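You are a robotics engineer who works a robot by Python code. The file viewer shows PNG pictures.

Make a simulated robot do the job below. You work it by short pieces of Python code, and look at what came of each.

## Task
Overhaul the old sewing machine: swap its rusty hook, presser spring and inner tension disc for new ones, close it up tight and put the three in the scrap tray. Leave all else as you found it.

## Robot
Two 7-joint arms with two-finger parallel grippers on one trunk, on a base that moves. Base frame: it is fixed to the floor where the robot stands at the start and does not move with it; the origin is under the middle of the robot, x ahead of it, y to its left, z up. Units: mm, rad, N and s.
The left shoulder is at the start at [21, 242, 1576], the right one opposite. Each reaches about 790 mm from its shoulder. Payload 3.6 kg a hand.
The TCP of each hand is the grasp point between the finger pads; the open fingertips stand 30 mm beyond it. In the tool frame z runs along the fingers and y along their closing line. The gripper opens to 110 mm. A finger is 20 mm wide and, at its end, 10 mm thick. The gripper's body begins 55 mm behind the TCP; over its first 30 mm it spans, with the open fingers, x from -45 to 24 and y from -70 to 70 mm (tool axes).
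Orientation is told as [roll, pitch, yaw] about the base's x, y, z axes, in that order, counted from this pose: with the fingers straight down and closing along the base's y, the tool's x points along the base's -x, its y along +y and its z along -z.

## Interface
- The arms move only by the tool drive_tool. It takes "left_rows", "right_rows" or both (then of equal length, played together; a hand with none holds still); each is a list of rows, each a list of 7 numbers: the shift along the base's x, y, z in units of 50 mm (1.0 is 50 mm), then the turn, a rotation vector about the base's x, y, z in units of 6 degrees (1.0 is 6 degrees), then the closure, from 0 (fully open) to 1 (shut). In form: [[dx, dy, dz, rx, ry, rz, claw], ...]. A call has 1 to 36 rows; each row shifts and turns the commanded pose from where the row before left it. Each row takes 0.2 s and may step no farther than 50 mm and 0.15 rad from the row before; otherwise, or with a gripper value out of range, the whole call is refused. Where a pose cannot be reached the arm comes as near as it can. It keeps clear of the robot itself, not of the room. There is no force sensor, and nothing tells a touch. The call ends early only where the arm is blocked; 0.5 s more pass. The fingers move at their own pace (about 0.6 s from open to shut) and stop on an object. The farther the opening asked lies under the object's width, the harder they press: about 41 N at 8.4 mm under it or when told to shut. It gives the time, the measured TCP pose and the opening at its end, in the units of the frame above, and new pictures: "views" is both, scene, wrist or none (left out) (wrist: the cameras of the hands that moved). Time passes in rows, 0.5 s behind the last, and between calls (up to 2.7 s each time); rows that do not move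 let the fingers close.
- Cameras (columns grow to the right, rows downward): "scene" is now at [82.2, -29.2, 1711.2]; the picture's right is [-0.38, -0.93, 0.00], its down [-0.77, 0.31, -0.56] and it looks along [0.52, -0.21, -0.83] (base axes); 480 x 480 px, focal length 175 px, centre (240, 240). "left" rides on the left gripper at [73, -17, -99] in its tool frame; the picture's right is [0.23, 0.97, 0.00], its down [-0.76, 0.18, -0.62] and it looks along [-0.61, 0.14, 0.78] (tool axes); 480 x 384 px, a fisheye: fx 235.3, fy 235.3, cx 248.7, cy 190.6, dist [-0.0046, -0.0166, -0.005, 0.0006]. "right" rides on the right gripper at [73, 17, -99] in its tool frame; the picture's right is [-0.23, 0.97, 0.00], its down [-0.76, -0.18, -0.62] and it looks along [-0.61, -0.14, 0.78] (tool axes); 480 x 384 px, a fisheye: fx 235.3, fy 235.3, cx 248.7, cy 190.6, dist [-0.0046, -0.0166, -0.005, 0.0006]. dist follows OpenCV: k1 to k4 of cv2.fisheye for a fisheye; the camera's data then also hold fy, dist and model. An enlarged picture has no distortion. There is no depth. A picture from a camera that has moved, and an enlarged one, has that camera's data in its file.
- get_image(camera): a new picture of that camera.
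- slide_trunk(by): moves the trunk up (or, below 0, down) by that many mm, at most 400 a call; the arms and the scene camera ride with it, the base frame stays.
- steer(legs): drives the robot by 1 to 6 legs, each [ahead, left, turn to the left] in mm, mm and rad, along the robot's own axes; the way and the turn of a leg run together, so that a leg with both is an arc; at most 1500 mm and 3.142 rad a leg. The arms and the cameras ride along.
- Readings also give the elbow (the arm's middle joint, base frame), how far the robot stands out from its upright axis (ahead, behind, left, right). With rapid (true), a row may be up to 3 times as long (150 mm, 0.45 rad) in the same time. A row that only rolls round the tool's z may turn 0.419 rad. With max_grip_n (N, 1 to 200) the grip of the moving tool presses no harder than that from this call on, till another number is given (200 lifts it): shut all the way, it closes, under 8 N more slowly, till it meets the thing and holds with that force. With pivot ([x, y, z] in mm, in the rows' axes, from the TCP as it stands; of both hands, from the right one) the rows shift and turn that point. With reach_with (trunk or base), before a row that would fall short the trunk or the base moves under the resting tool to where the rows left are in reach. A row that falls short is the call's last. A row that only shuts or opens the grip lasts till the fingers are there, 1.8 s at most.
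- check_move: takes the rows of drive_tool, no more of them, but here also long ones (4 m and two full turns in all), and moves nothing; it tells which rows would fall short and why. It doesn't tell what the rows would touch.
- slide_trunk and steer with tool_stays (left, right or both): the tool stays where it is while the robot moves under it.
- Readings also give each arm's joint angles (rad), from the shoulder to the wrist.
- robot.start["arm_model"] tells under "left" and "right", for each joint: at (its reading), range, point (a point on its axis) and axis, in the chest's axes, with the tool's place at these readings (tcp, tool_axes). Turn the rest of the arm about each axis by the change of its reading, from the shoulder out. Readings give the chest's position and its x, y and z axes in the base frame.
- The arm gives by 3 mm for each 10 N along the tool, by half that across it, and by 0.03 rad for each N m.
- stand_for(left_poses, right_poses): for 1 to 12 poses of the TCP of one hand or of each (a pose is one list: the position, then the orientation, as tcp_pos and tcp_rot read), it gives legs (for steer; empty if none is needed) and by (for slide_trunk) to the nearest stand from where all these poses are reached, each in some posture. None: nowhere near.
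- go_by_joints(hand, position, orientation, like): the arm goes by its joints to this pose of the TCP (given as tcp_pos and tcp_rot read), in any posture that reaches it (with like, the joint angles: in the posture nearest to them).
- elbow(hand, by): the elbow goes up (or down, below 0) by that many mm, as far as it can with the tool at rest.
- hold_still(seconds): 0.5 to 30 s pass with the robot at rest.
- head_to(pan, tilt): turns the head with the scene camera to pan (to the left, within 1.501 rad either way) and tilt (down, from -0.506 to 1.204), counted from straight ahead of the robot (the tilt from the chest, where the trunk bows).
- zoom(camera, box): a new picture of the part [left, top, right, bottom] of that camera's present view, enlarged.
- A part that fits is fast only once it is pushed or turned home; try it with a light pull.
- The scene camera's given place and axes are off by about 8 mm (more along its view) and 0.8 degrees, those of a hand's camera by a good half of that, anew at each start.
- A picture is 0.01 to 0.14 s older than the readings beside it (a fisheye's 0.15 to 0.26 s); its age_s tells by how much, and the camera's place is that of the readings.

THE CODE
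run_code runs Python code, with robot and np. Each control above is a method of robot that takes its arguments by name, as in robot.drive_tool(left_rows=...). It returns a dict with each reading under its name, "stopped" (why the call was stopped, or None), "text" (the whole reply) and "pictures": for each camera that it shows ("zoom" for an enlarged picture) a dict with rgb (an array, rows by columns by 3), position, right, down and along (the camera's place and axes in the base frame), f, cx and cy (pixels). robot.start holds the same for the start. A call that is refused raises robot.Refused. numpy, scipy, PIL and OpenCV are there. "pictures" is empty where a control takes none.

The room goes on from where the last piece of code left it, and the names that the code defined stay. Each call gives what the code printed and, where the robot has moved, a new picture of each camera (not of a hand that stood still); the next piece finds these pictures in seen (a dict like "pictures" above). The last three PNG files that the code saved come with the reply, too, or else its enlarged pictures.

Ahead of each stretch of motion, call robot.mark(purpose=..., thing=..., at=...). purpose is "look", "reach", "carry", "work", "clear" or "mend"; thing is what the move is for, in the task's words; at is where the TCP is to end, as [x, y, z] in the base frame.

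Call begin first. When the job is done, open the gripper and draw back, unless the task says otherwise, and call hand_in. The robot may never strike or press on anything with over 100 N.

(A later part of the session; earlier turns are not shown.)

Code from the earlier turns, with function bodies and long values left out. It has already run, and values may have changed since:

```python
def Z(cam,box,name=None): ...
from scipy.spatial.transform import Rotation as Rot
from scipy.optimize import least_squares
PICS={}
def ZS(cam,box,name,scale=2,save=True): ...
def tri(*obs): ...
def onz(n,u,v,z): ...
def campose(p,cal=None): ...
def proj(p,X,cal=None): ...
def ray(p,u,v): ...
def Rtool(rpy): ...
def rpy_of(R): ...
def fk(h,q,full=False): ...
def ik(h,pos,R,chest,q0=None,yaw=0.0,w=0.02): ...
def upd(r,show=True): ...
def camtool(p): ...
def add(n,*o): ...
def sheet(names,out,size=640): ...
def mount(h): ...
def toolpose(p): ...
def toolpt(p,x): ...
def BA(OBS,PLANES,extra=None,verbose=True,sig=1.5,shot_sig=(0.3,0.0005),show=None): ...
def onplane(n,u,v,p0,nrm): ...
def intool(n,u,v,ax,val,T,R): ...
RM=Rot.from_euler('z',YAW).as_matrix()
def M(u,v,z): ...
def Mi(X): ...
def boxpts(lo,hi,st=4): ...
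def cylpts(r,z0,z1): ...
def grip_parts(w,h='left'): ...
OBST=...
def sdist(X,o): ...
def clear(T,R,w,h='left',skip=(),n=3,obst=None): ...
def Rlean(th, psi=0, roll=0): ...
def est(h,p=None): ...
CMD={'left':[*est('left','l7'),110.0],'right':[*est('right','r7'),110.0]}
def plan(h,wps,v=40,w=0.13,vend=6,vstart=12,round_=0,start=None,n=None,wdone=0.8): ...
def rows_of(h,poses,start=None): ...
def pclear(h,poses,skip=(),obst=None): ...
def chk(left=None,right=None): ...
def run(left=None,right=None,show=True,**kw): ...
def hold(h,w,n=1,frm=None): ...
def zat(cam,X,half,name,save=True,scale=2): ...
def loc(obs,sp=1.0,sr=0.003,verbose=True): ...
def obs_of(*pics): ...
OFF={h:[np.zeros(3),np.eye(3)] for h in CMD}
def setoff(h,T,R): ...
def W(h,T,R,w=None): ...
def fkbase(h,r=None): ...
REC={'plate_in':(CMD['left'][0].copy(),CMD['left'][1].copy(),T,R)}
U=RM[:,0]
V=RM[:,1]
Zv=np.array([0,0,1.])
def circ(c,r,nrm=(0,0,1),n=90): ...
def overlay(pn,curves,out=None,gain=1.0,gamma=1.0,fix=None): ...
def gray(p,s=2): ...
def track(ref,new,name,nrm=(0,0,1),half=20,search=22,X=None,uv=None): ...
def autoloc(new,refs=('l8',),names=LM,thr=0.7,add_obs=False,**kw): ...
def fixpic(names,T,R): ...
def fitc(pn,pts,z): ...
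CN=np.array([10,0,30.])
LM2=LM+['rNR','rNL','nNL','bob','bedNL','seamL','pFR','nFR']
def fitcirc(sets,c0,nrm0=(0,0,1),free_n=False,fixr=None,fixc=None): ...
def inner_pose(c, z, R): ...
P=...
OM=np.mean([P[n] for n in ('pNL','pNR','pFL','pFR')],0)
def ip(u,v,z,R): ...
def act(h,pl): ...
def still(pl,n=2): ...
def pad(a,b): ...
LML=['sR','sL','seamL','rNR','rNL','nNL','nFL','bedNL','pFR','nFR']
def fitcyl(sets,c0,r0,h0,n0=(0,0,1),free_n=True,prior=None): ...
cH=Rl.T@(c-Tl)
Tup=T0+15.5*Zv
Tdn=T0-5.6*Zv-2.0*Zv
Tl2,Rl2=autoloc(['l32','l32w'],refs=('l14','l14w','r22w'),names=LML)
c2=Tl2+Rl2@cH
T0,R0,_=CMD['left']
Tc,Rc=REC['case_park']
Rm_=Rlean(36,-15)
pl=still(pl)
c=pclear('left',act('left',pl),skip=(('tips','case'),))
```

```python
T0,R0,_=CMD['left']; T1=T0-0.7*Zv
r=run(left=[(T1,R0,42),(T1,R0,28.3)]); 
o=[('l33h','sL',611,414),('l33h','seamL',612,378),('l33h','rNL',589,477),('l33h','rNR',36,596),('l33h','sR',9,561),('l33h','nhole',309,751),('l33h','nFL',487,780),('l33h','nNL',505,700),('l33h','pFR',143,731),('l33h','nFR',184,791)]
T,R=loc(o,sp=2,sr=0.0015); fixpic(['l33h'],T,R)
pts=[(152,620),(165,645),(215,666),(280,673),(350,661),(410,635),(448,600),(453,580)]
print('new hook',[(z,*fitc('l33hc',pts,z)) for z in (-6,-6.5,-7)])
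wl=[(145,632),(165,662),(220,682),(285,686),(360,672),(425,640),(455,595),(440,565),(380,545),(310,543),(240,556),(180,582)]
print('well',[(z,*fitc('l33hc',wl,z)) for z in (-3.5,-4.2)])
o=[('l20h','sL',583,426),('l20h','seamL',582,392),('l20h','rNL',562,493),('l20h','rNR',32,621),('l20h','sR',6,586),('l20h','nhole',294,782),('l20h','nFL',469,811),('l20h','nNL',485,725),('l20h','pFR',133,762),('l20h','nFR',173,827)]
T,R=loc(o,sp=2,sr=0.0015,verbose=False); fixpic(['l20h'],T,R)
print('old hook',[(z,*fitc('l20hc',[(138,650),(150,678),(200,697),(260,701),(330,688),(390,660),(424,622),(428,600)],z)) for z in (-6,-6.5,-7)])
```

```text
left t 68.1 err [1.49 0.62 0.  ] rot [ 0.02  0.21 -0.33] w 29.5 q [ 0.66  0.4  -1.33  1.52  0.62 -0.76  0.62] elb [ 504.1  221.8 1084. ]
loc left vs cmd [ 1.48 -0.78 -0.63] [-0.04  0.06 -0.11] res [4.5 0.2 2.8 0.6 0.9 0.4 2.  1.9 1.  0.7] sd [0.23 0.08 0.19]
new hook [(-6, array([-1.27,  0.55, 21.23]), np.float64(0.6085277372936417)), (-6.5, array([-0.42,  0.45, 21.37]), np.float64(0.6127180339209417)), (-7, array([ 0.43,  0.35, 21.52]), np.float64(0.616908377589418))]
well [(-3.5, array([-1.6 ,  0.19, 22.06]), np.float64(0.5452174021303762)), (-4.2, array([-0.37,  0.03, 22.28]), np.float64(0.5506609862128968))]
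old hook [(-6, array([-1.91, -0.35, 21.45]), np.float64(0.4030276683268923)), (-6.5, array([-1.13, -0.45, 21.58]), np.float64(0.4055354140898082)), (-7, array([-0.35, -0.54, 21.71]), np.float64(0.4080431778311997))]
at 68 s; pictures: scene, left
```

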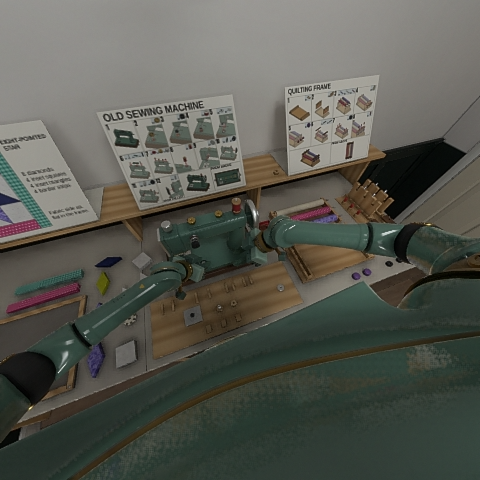

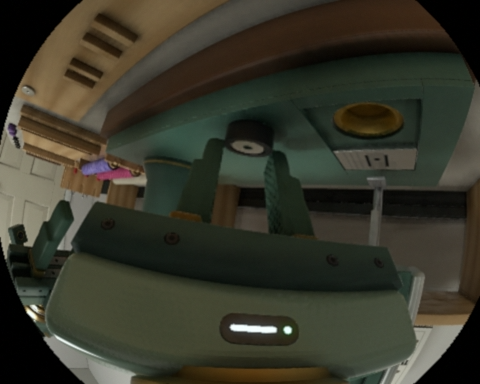

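```python
T0,R0,_=CMD['left']; Tin,Rin=REC['case_in']     # at Tin the corner stood at about z -9.7 (commanded), pressed on the floor
Tov=Tin+0.4*U+0.7*V+18.5*Zv
robot.mark(purpose='carry',thing='bobbin case',at=(Tin+3*Zv).tolist())
pl=plan('left',[(T0+6*Zv,R0,28.3)],v=3,vend=5,vstart=3)
pl+=plan('left',[(T0+7.5*Zv+3*U+48*V,R0,28.3),(Tov+9*Zv,R0,28.3),(Tov,R0,28.3)],v=10,vend=3,vstart=5,start=pl[-1],round_=3)
pl=still(pl); c=pclear('left',act('left',pl),skip=('case',('tips','bed'))); print(len(pl),c,[Mi(T+OFF['left'][0]+R@CN).round(0).tolist() for T,R,w in pl])
if c[0]>4:
    r=run(left=pl)
    zat('left',M(0,0,0),36,'l34'); zat('left',M(8,0,0),62,'l34w',save=False); zat('right',M(0,0,0),45,'r34')
    Tl,Rl=autoloc(['l34','l34w'],refs=('l15','l15w'),names=[n for n in LM2 if n not in('bob','nFR')]); print('corner',Mi(Tl+Rl@CN)); fixpic(['l34'],Tl,Rl)
```

```text
15 (8.0, 'hous', 'head', 8) [[-17.0, -73.0, 12.0], [-17.0, -73.0, 14.0], [-17.0, -73.0, 16.0], [-16.0, -66.0, 16.0], [-16.0, -57.0, 16.0], [-15.0, -48.0, 17.0], [-15.0, -39.0, 17.0], [-14.0, -29.0, 17.0], [-11.0, -21.0, 17.0], [-7.0, -13.0, 17.0], [-3.0, -5.0, 17.0], [-0.0, -0.0, 13.0], [-0.0, -0.0, 8.0], [-0.0, -0.0, 8.0], [-0.0, -0.0, 8.0]]
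left t 71.2 err [ 1.2  -0.17  0.5 ] rot [ 0.02  0.21 -0.33] w 29.5 q [ 0.72  0.56 -1.37  1.52  0.77 -0.61  0.46] elb [ 504.4  270.2 1109.9]
[('l34', 'slotLf', 885, 774), ('l34', 'sL', 551, 111), ('l34', 'rNL', 638, 216), ('l34', 'seamL', 560, 52), ('l34w', 'sR', 91, 430), ('l34w', 'sL', 478, 304), ('l34w', 'nFL', 796, 670), ('l34w', 'rNR', 147, 463), ('l34w', 'rNL', 524, 361), ('l34w', 'nNL', 716, 578), ('l34w', 'bedNL', 755, 218), ('l34w', 'seamL', 481, 271)]
loc left vs cmd [ 0.63 -0.35 -0.31] [ 0.04  0.09 -0.14] res [1.2 1.2 1.9 0.8 1.5 1.1 0.4 1.3 0.9 2.5 1.8 0.5] sd [0.17 0.14 0.15]
corner [ 0.3  -0.51  9.25]
at 71 s; pictures: scene, left, l34.png, r34.png
```

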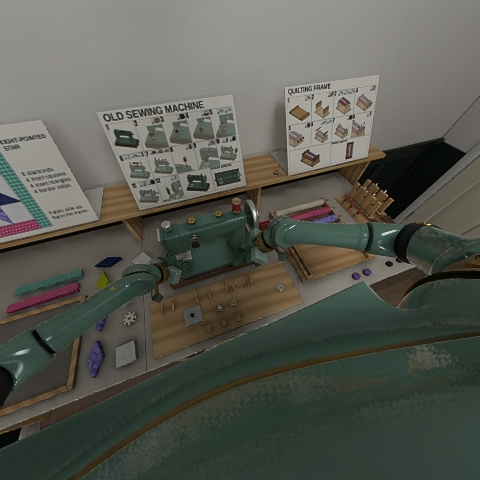

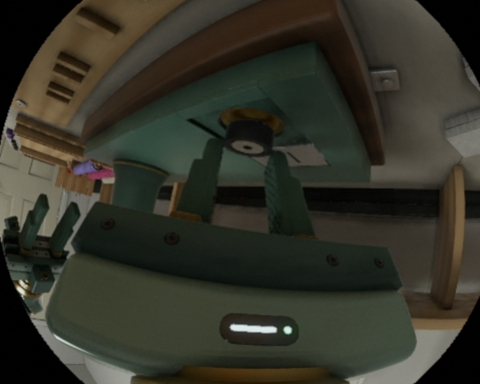

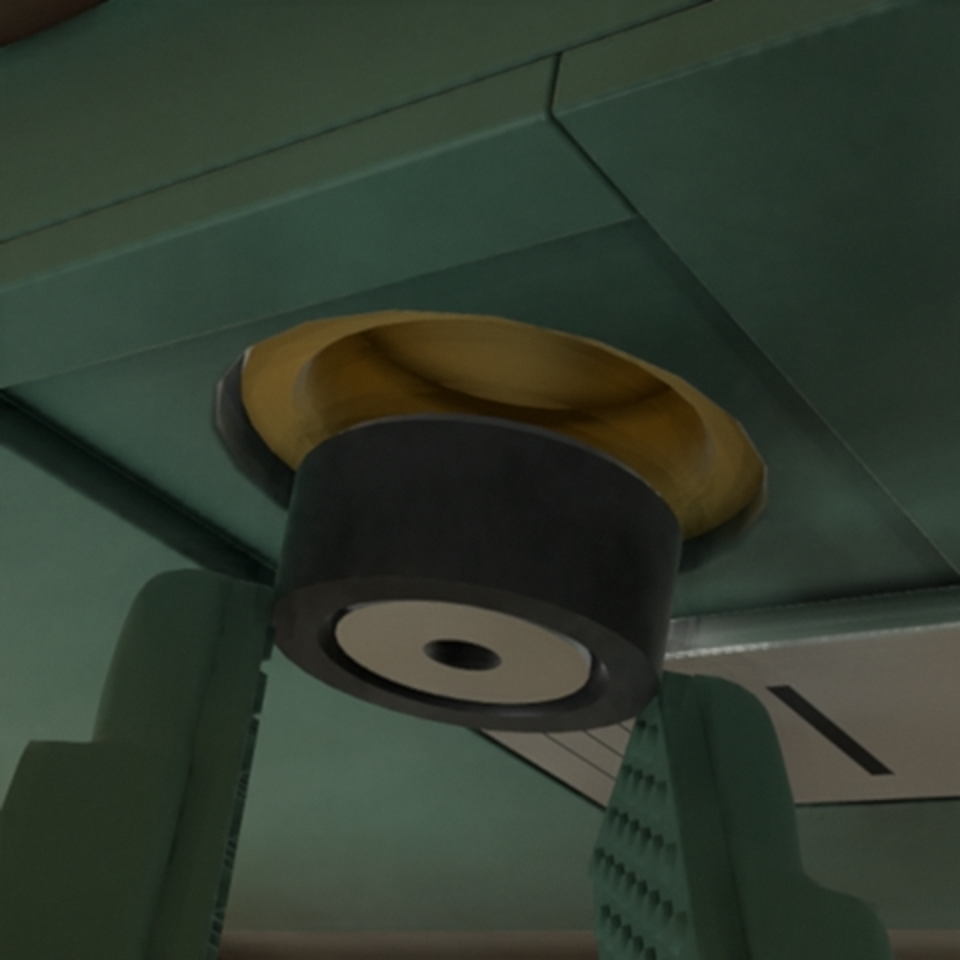

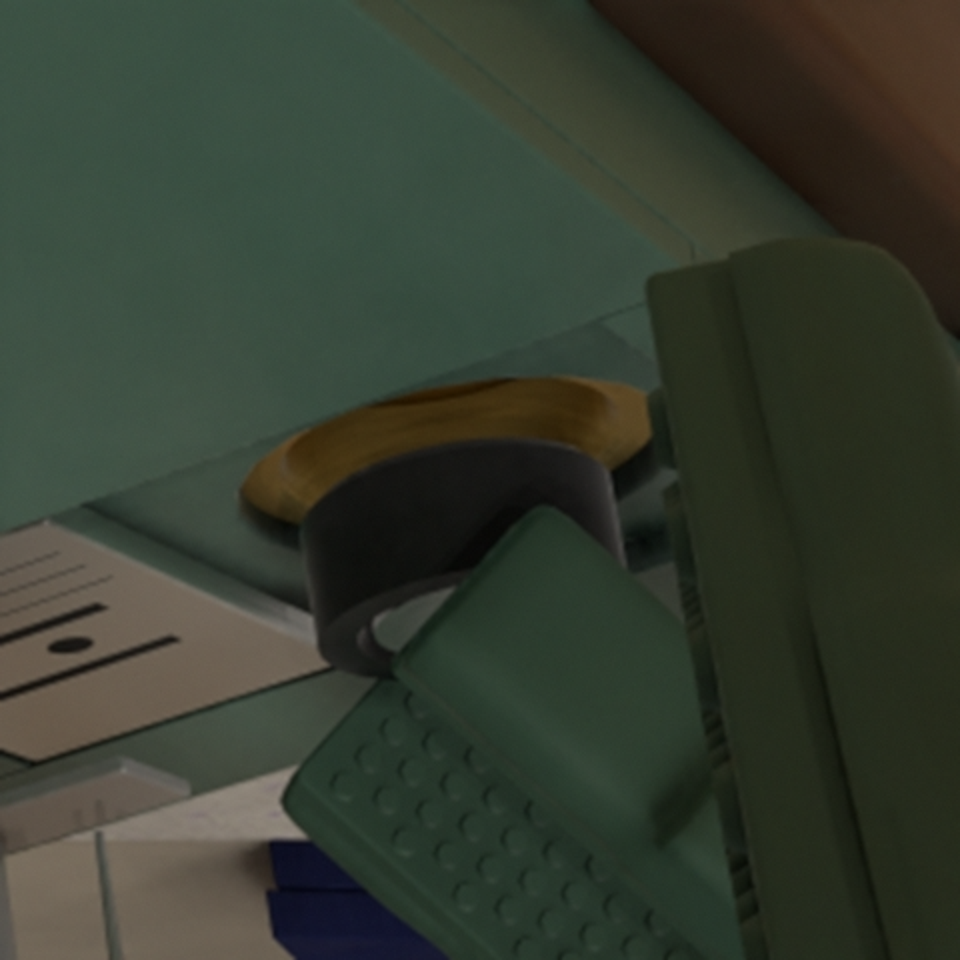

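```python
T0,R0,_=CMD['left']; T1=T0-0.2*U+0.7*V-4*Zv; T2=T1-13.3*Zv
pl=plan('left',[(T1,R0,28.3),(T2,R0,28.3)],v=3.5,vend=2,vstart=3)
r=run(left=still(pl))
zat('left',M(0,0,-3),34,'l35'); zat('left',M(8,0,0),62,'l35w',save=False); zat('right',M(0,0,0),45,'r35')
Tl,Rl=autoloc(['l35','l35w'],refs=('l15','l15w'),names=[n for n in LM2 if n not in('bob','nFR')]); print('corner',Mi(Tl+Rl@CN)); fixpic(['l35'],Tl,Rl)
```

```text
left t 72.9 err [ 1.46 -1.88  2.5 ] rot [-0.1  -0.08 -0.1 ] w 29.5 q [ 0.72  0.55 -1.39  1.47  0.74 -0.56  0.45] elb [ 506.4  266.7 1105.5]
[('l35', 'sL', 535, 218), ('l35', 'rNL', 631, 308), ('l35', 'seamL', 544, 150), ('l35', 'pFR', 403, 687), ('l35w', 'sR', 89, 420), ('l35w', 'sL', 473, 335), ('l35w', 'nFL', 805, 634), ('l35w', 'rNR', 148, 450), ('l35w', 'rNL', 521, 384), ('l35w', 'nNL', 721, 558), ('l35w', 'bedNL', 757, 277), ('l35w', 'seamL', 477, 301), ('l35w', 'pFR', 406, 575)]
loc left vs cmd [ 0.77 -1.06  1.1 ] [-0.09 -0.06 -0.15] res [2.6 2.5 1.  2.1 0.8 0.5 1.3 0.3 1.8 1.4 2.7 0.6 1.5] sd [0.19 0.17 0.13]
corner [ 0.35 -0.57 -6.6 ]
at 73 s; pictures: scene, left, l35.png, r35.png
```

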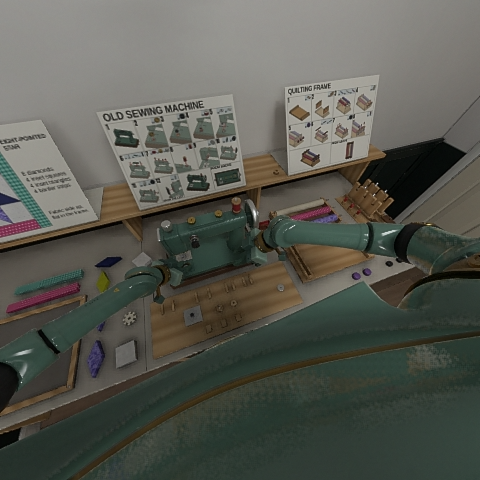

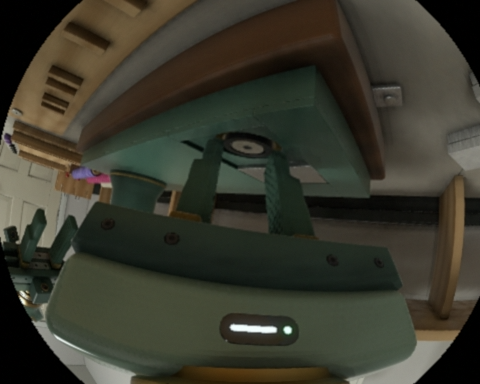

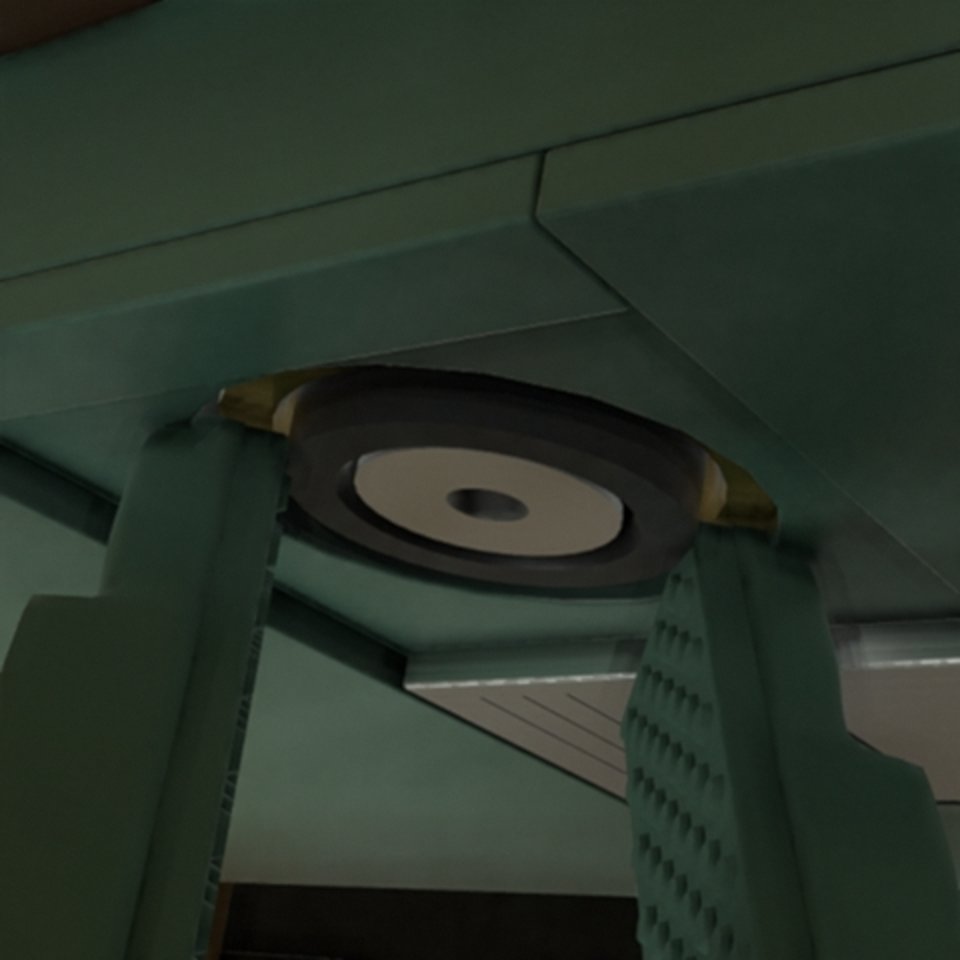

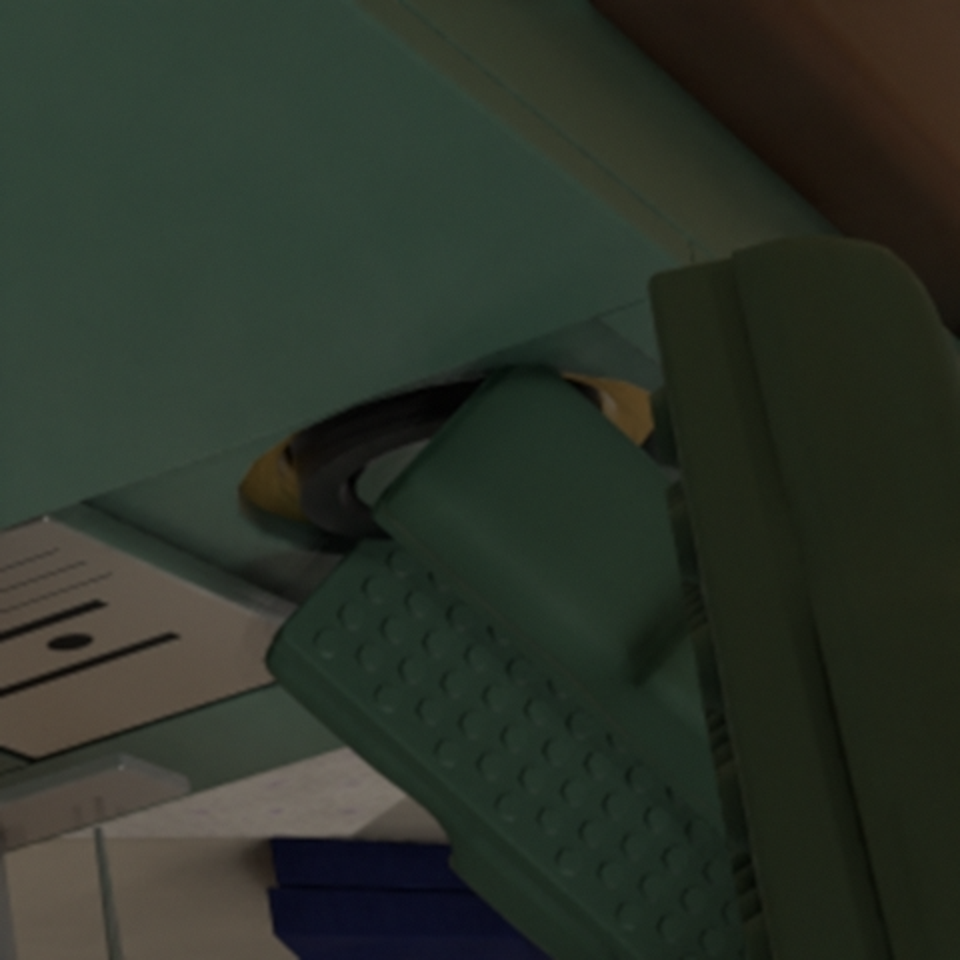

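```python
T0,R0,_=CMD['left']
robot.mark(purpose='clear',thing='bobbin case',at=(T0+10*Zv).tolist())
pl=[(T0+1.2*Zv,R0,28.3),(T0+1.3*Zv,R0,36),(T0+1.4*Zv,R0,36),(T0+1.5*Zv,R0,36)]
pl+=plan('left',[(T0+9*Zv,R0,36)],v=5,start=pl[-1],vstart=4)
r=run(left=still(pl))
zat('left',M(0,0,-3),40,'l36'); zat('left',M(8,0,0),62,'l36w',save=False); zat('right',M(0,0,0),45,'r36')
Tl,Rl=autoloc(['l36','l36w'],refs=('l15','l15w'),names=[n for n in LM2 if n not in('bob','nFR')]); print('corner',Mi(Tl+Rl@CN)); fixpic(['l36'],Tl,Rl)
overlay('l36c',[circ(M(-.4,-.2,-5.8),10.3),circ(M(-.4,-.2,-5.45),15.7),circ(M(-.4,-.2,-6.8),21.5)],gain=1.4,gamma=.7)
```

```text
left t 75.2 err [ 1.16 -0.08  1.3 ] rot [-0.1  -0.08 -0.1 ] w 35.6 q [ 0.72  0.56 -1.38  1.5   0.75 -0.58  0.46] elb [ 505.9  268.3 1106.7]
[('l36', 'slotLf', 838, 751), ('l36', 'sL', 530, 226), ('l36', 'rNL', 611, 309), ('l36', 'nNL', 929, 626), ('l36', 'seamL', 537, 170), ('l36', 'pFR', 414, 673), ('l36w', 'slotLf', 660, 634), ('l36w', 'sR', 89, 417), ('l36w', 'sL', 474, 314), ('l36w', 'nFL', 804, 644), ('l36w', 'rNR', 146, 449), ('l36w', 'rNL', 522, 367), ('l36w', 'nNL', 720, 560), ('l36w', 'bedNL', 755, 241), ('l36w', 'seamL', 479, 280), ('l36w', 'pFR', 403, 586)]
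loc left vs cmd [ 0.08 -0.01  0.12] [-0.01 -0.11 -0.07] res [3.6 1.8 1.6 2.9 0.8 3.6 4.8 0.5 1.4 0.6 1.5 1.5 1.5 1.4 0.2 1.8] sd [0.16 0.14 0.12]
corner [-0.36  0.5   1.42]
at 75 s; pictures: scene, left, l36.png, r36.png, l36c_o.png
```

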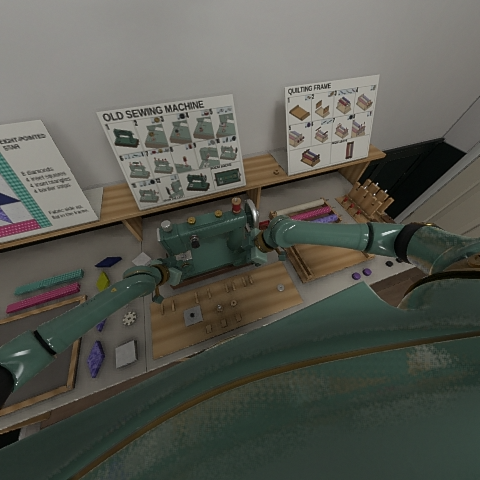

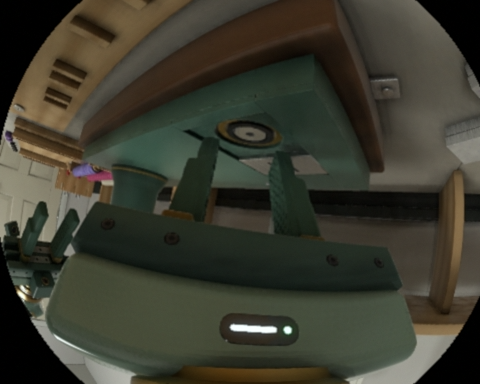

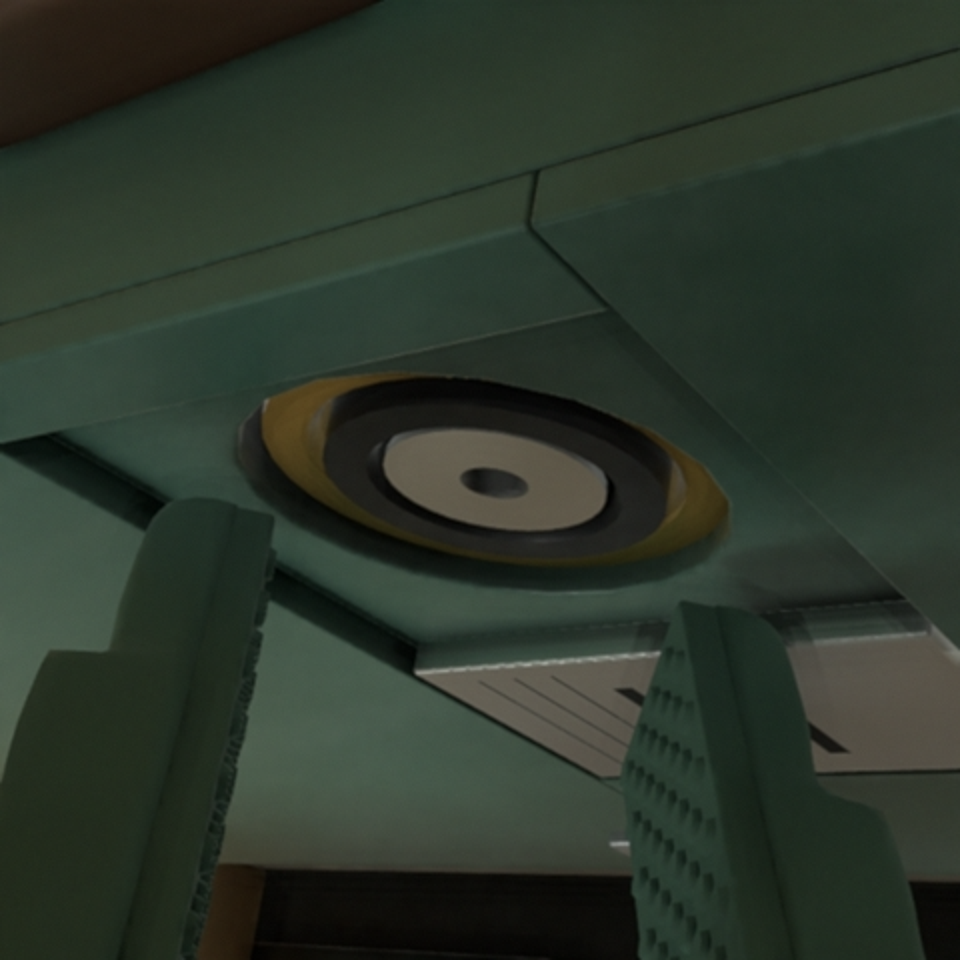

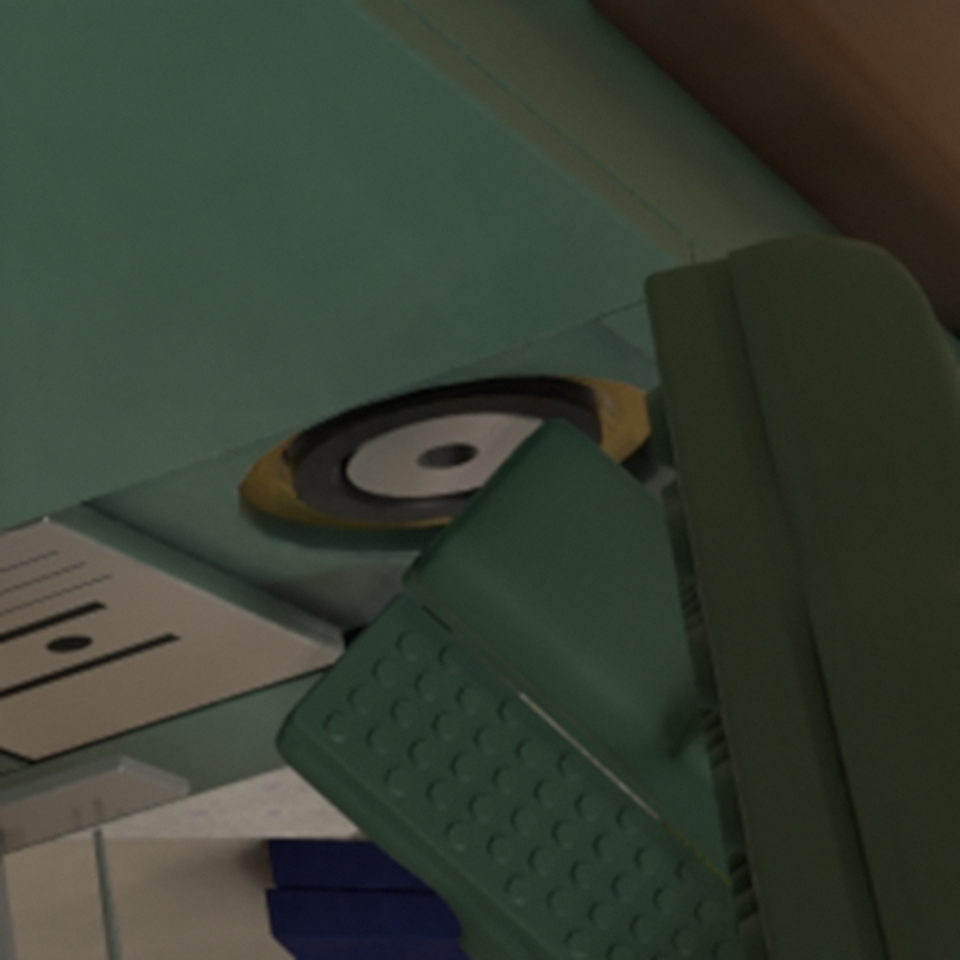

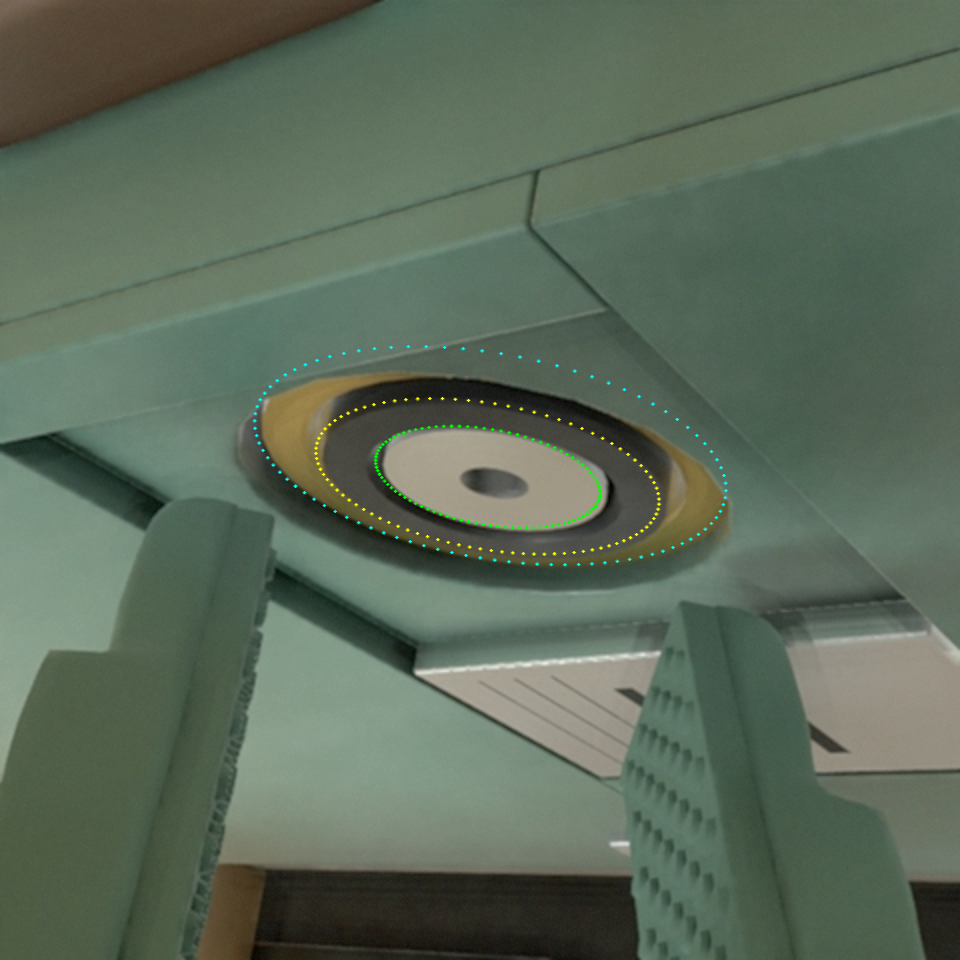

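```python
Tp,Rp=REC['plate_park'][:2]; T0,R0,_=CMD['left']
robot.mark(purpose='reach',thing='slide plate',at=Tp.tolist())
pl=plan('left',[(T0+14*Zv-22*U+10*V,Rlean(40,-38),34),(T0+14*Zv-110*U+14*V,Rlean(32,-10),30),(Tp+30*Zv-3*U,Rp,28),(Tp+0.6*Zv,Rp,28)],round_=10,v=36,vstart=8,vend=3)
pl=still(pl); c=pclear('left',act('left',pl),skip=('case',('tips','bed'))); print(len(pl),c,chk(left=pl)); del OBST['case']
if c[0]>4:
    r=run(left=pl)
    zat('left',P['sprtop']-[0,0,14],30,'l37s',save=False); zat('left',(P['blk1']+P['blk2'])/2,60,'l37b',save=False)
    ZS('left',PICS['l13']['box'],'l37'); zat('scene',M(0,0,-5),45,'s37')
```

```text
13 (20.3, 'box', 'head', 0) every row is in reach
left t 77.9 err [ 1.12 -0.81  0.75] rot [ 0.12 -0.32 -0.  ] w 28.0 q [ 0.1   0.43 -1.13  1.81  0.13 -1.42  1.61] elb [ 353.3  233.2 1033.5]
at 78 s; pictures: scene, left, l37.png, s37.png
```

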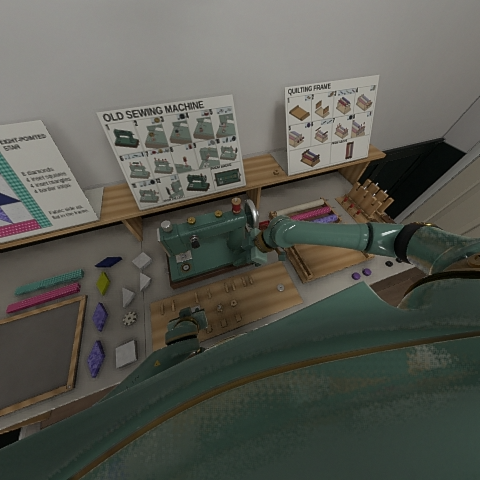

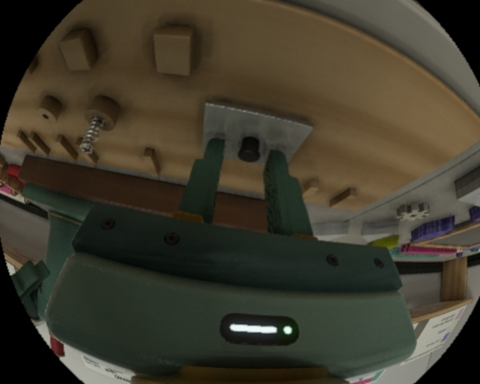

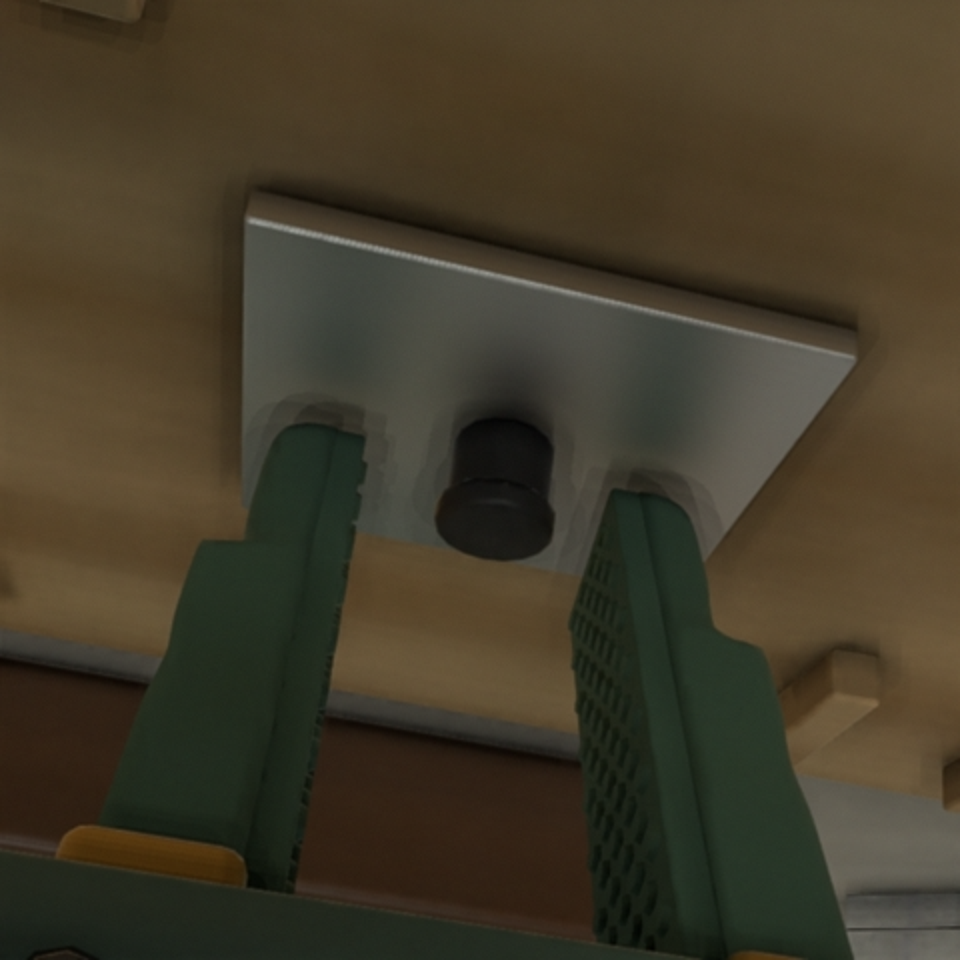

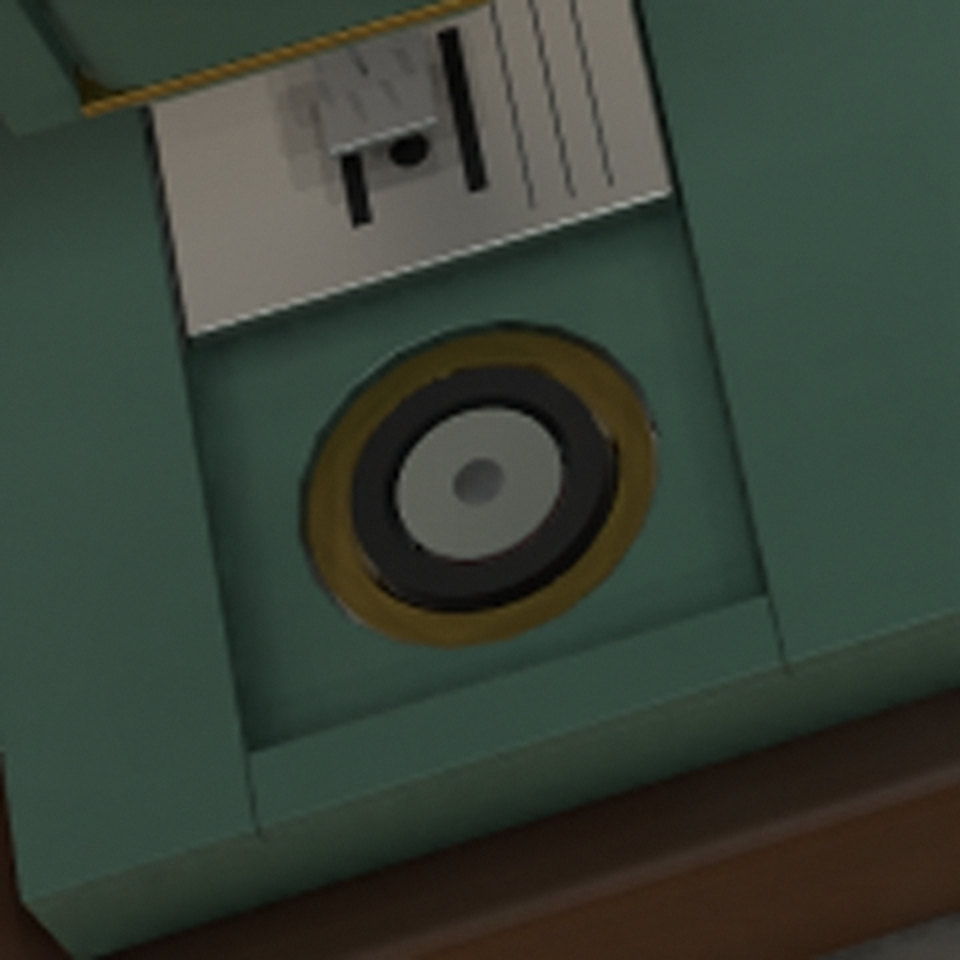

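```python
T0,R0,_=CMD['left']; T1=T0+1.3*V-0.7*Zv
r=run(left=[(T1,R0,24),(T1,R0,0)],show=False); print(r['left_width'])
ZS('left',PICS['l13']['box'],'l38',save=False)
Ti,Ri=REC['plate_in'][:2]
robot.mark(purpose='carry',thing='slide plate',at=Ti.tolist())
pl=plan('left',[(T1+25*Zv,R0,0),(Ti+22*Zv-125*U+10*V,R0,0),(Ti+18*Zv-10*U,R0,0),(Ti+7.5*Zv,R0,0)],round_=8,v=34,vstart=6,vend=3)
pl=still(pl); c=pclear('left',act('left',pl),skip=(('tips','bed'),)); print(len(pl),c,[Mi(T+OFF['left'][0]+R@CN).round(0).tolist() for T,R,w in pl])
if c[0]>4 and 11<r['left_width']<14.5:
    r=run(left=pl)
    zat('left',M(0,0,2),52,'l39'); zat('left',M(8,0,0),70,'l39w',save=False); zat('right',M(0,0,0),55,'r39')
    Tl,Rl=autoloc(['l39','l39w'],refs=('l14','l14w','l8','r22w'),names=['sR','sL','seamL','rNR','rNL','bedNL','slotLf','nFR','nFL']); print('corner',Mi(Tl+Rl@CN)); fixpic(['l39'],Tl,Rl)
```

```text
12.2
12 (9.8, 'box', 'head', 9) [[-175.0, 16.0, -42.0], [-171.0, 16.0, -22.0], [-149.0, 13.0, -1.0], [-124.0, 10.0, 18.0], [-93.0, 7.0, 19.0], [-61.0, 4.0, 18.0], [-34.0, 2.0, 17.0], [-14.0, 0.0, 15.0], [-4.0, 0.0, 9.0], [-0.0, -0.0, 6.0], [-0.0, -0.0, 6.0], [-0.0, -0.0, 6.0]]
left t 81.1 err [ 1.18 -1.63  0.35] rot [ 0.13 -0.15 -0.12] w 12.2 q [ 0.46  0.23 -0.97  1.51  0.46 -1.45  1.34] elb [ 464.9  176.4 1048.6]
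[('l39', 'sR', 239, 201), ('l39', 'sL', 883, 357), ('l39', 'seamL', 885, 331), ('l39', 'slotLf', 461, 724), ('l39w', 'sR', 317, 292), ('l39w', 'sL', 781, 403), ('l39w', 'seamL', 783, 386), ('l39w', 'slotLf', 477, 669)]
loc left vs cmd [ 0.34 -1.25 -1.53] [ 0.11 -0.17 -0.04] res [0.4 1.3 1.1 0.4 0.2 1.5 1.5 0.7] sd [0.18 0.09 0.19]
corner [-0.   -0.98  5.67]
at 81 s; pictures: scene, left, l39.png, r39.png
```

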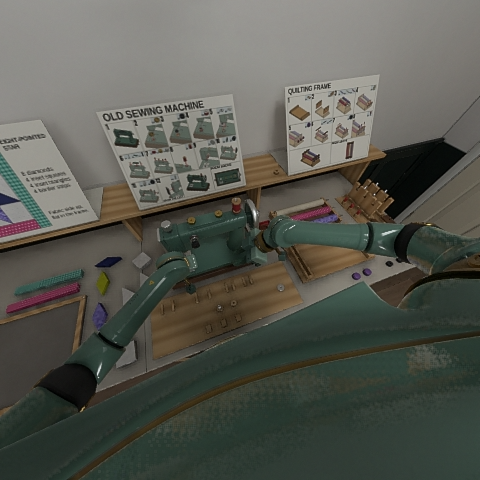

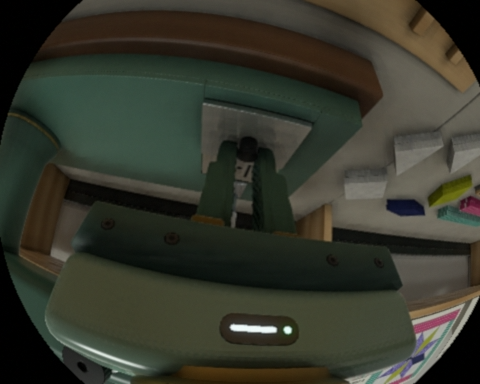

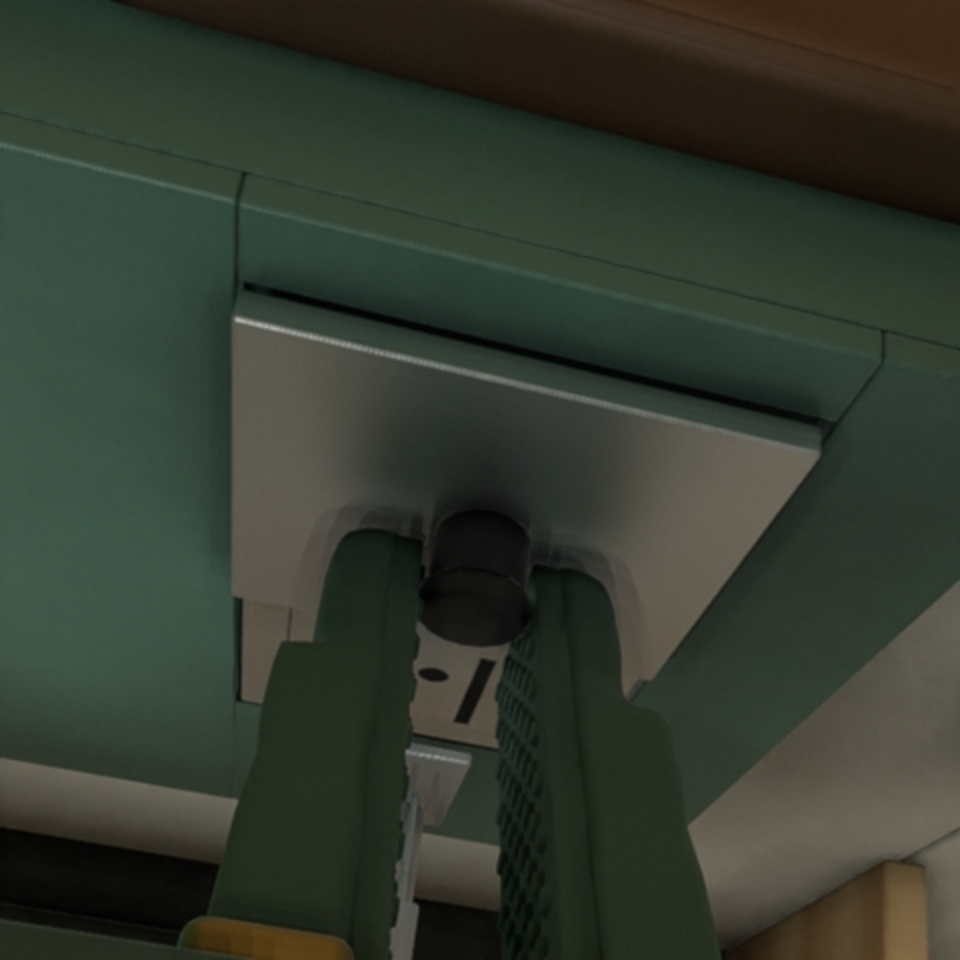

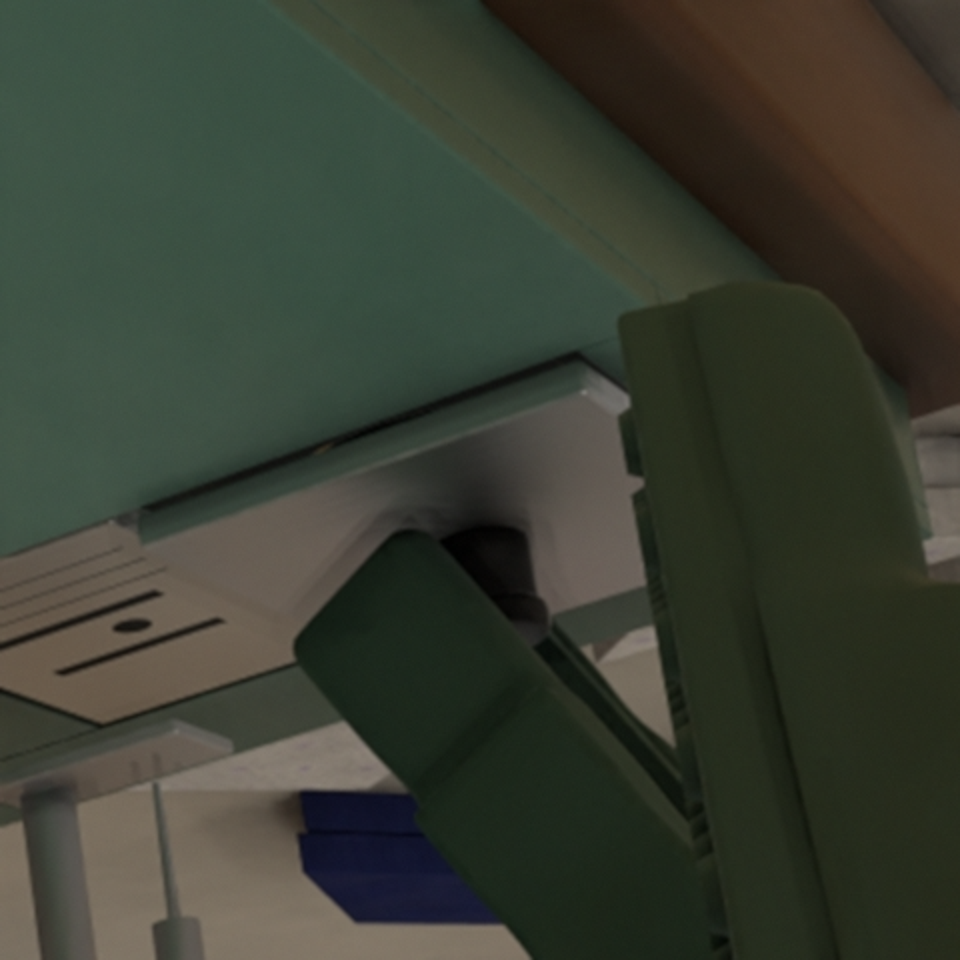

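```python
o=[('r39','nhole',131,626),('r39','slotRn',159,594),('r39','slotLn',222,621),('r39','slotLf',57,672),('r39','pFR',112,521),('r39','nFL',103,723),('r39','rNR',577,354)]
Tr,Rr=loc(o,sp=1.2,sr=0.0015); fixpic(['r39'],Tr,Rr); print(proj('r39c',P['sR']))
hu,hv,th=28.6,31.0,3.6
def plate_fit(obs):
    def cs(x):
        Rp_=RM@Rot.from_rotvec(x[3:6]*.01).as_matrix(); c=M(*x[:3])
        return {k:c+Rp_@np.array([a*hu,b*hv,-e*x[6]]) for k,(a,b,e) in {'NR':(-1,-1,0),'NL':(-1,1,0),'FR':(1,-1,0),'FL':(1,1,0),'NRb':(-1,-1,1),'NLb':(-1,1,1),'FRb':(1,-1,1)}.items()}
    f=lambda x:np.concatenate([proj(pn,cs(x)[k])-[u,v] for pn,k,u,v in obs]+[x[3:5]*0.5])
    s=least_squares(f,[0,0,5,0,0,0,3.6]); print('centre',s.x[:3],'rot deg',s.x[3:6]*.573,'th',s.x[6],'res',s.fun.round(0)); return s.x
x=plate_fit([('l39c','NR',235,318),('l39c','NL',822,452),('l39c','FR',233,597),('l39c','NRb',241,290),('l39c','NLb',823,425),('r39c','NR',583,392),('r39c','NRb',578,360),('r39c','FR',143,545),('r39c','FRb',139,512)])
T8,R8=loc(obs_of('l8','l8f'),sp=2,sr=0.0015,verbose=False); fixpic(['l8'],T8,R8)
x0=plate_fit([('l8c','NR',214,228),('l8c','NL',855,371),('l7','FR',190,406),('l7','FL',467,466)][:2]+[('l8c','FR',*proj('l8c',P['pFR']))])
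for n in ('pNL','pNR','pFL','pFR','rNR','rNL','nNL'): print(n,Mi(P[n]))
```

```text
loc right vs cmd [ 0.96  0.19 -2.57] [ 0.05 -0.01  0.2 ] res [1.4 1.1 2.7 2.7 7.5 2.7 1.7] sd [0.44 0.77 0.48]
[661.14 320.19]
centre [-1.69 -0.48  4.67] rot deg [0.69 1.17 0.9 ] th 3.711170511649846 res [-4. -2.  4.  1.  6. -1. -2. -4.  4. -1.  4.  2.  4.  1. -9.  1. -8.  3.  1.  1.]
centre [ 0.44  0.15 -0.39] rot deg [-0.28 -0.28  0.22] th 3.6 res [-0. -0.  0.  0.  0. -0. -0. -0.]
pNL [-28.84  30.88  -0.04]
pNR [-28.5  -30.95   0.02]
pFL [28.34 30.8   0.01]
pFR [ 28.99 -30.73   0.01]
rNR [-29.45 -31.96   0.11]
rNL [-29.74  31.53   0.24]
nNL [29.56 30.81 -0.37]
at 81 s; pictures: none, as the robot has not moved
```

```python
o=[('r39','nhole',131,626),('r39','slotRn',159,594),('r39','slotLn',222,621),('r39','slotLf',57,672),('r39','nFL',103,723),('r39','rNR',577,354)]
Tr,Rr=loc(o,sp=1.2,sr=0.0015); fixpic(['r39'],Tr,Rr)
print('needle plate NR',Mi(onz('r39c',112,521,OM[2]-0.1)), Mi(onz('l15c',414,707,OM[2]-0.1)))
def plate_fit(obs):
    def cs(x):
        Rp_=RM@Rot.from_rotvec(x[3:6]*.01).as_matrix(); c=M(*x[:3])
        return {k:c+Rp_@np.array([a*x[7],b*x[8],-e*x[6]]) for k,(a,b,e) in {'NR':(-1,-1,0),'NL':(-1,1,0),'FR':(1,-1,0),'FL':(1,1,0),'NRb':(-1,-1,1),'NLb':(-1,1,1),'FRb':(1,-1,1)}.items()}
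    f=lambda x:np.concatenate([proj(pn,cs(x)[k])-[u,v] for pn,k,u,v in obs]+[x[3:5]*0.5])
    s=least_squares(f,[0,0,5,0,0,0,3.6,28.5,31]); print('centre',s.x[:3],'rot deg',s.x[3:6]*.573,'th,hu,hv',s.x[6:],'res',s.fun.round(0)); return s.x
x=plate_fit([('l39c','NR',235,318),('l39c','NL',822,452),('l39c','FR',233,597),('l39c','NRb',241,290),('l39c','NLb',823,425),('r39c','NR',583,392),('r39c','NRb',578,360),('r39c','FR',143,545),('r39c','FRb',139,512)])
zat('right',M(28,-31,2),14,'r39a'); zat('right',M(-28,-31,2),14,'r39b'); sheet(['r39a','r39b'],'r39ab',720)
zat('left',M(-28,-31,2),12,'l39a',save=False); zat('left',M(-28,31,2),12,'l39b',save=False); sheet(['l39a','l39b'],'l39ab',720)
```

```text
loc right vs cmd [ 0.96 -0.26 -2.36] [ 0.04 -0.    0.24] res [0.8 1.  2.2 3.  2.7 1.4] sd [0.44 0.79 0.48]
needle plate NR [ 29.93 -31.04  -0.1 ] [ 29.14 -30.49  -0.1 ]
centre [-1.6  -0.65  4.34] rot deg [-0.17  0.28 -0.01] th,hu,hv [ 3.77 27.63 31.  ] res [-0.  0.  0.  1.  0. -4.  1. -1. -0. -1. -0.  1. -1.  0. -0.  0. -0.  2. -0.  0.]
at 81 s; pictures: r39b.png, r39ab.png, l39ab.png
```

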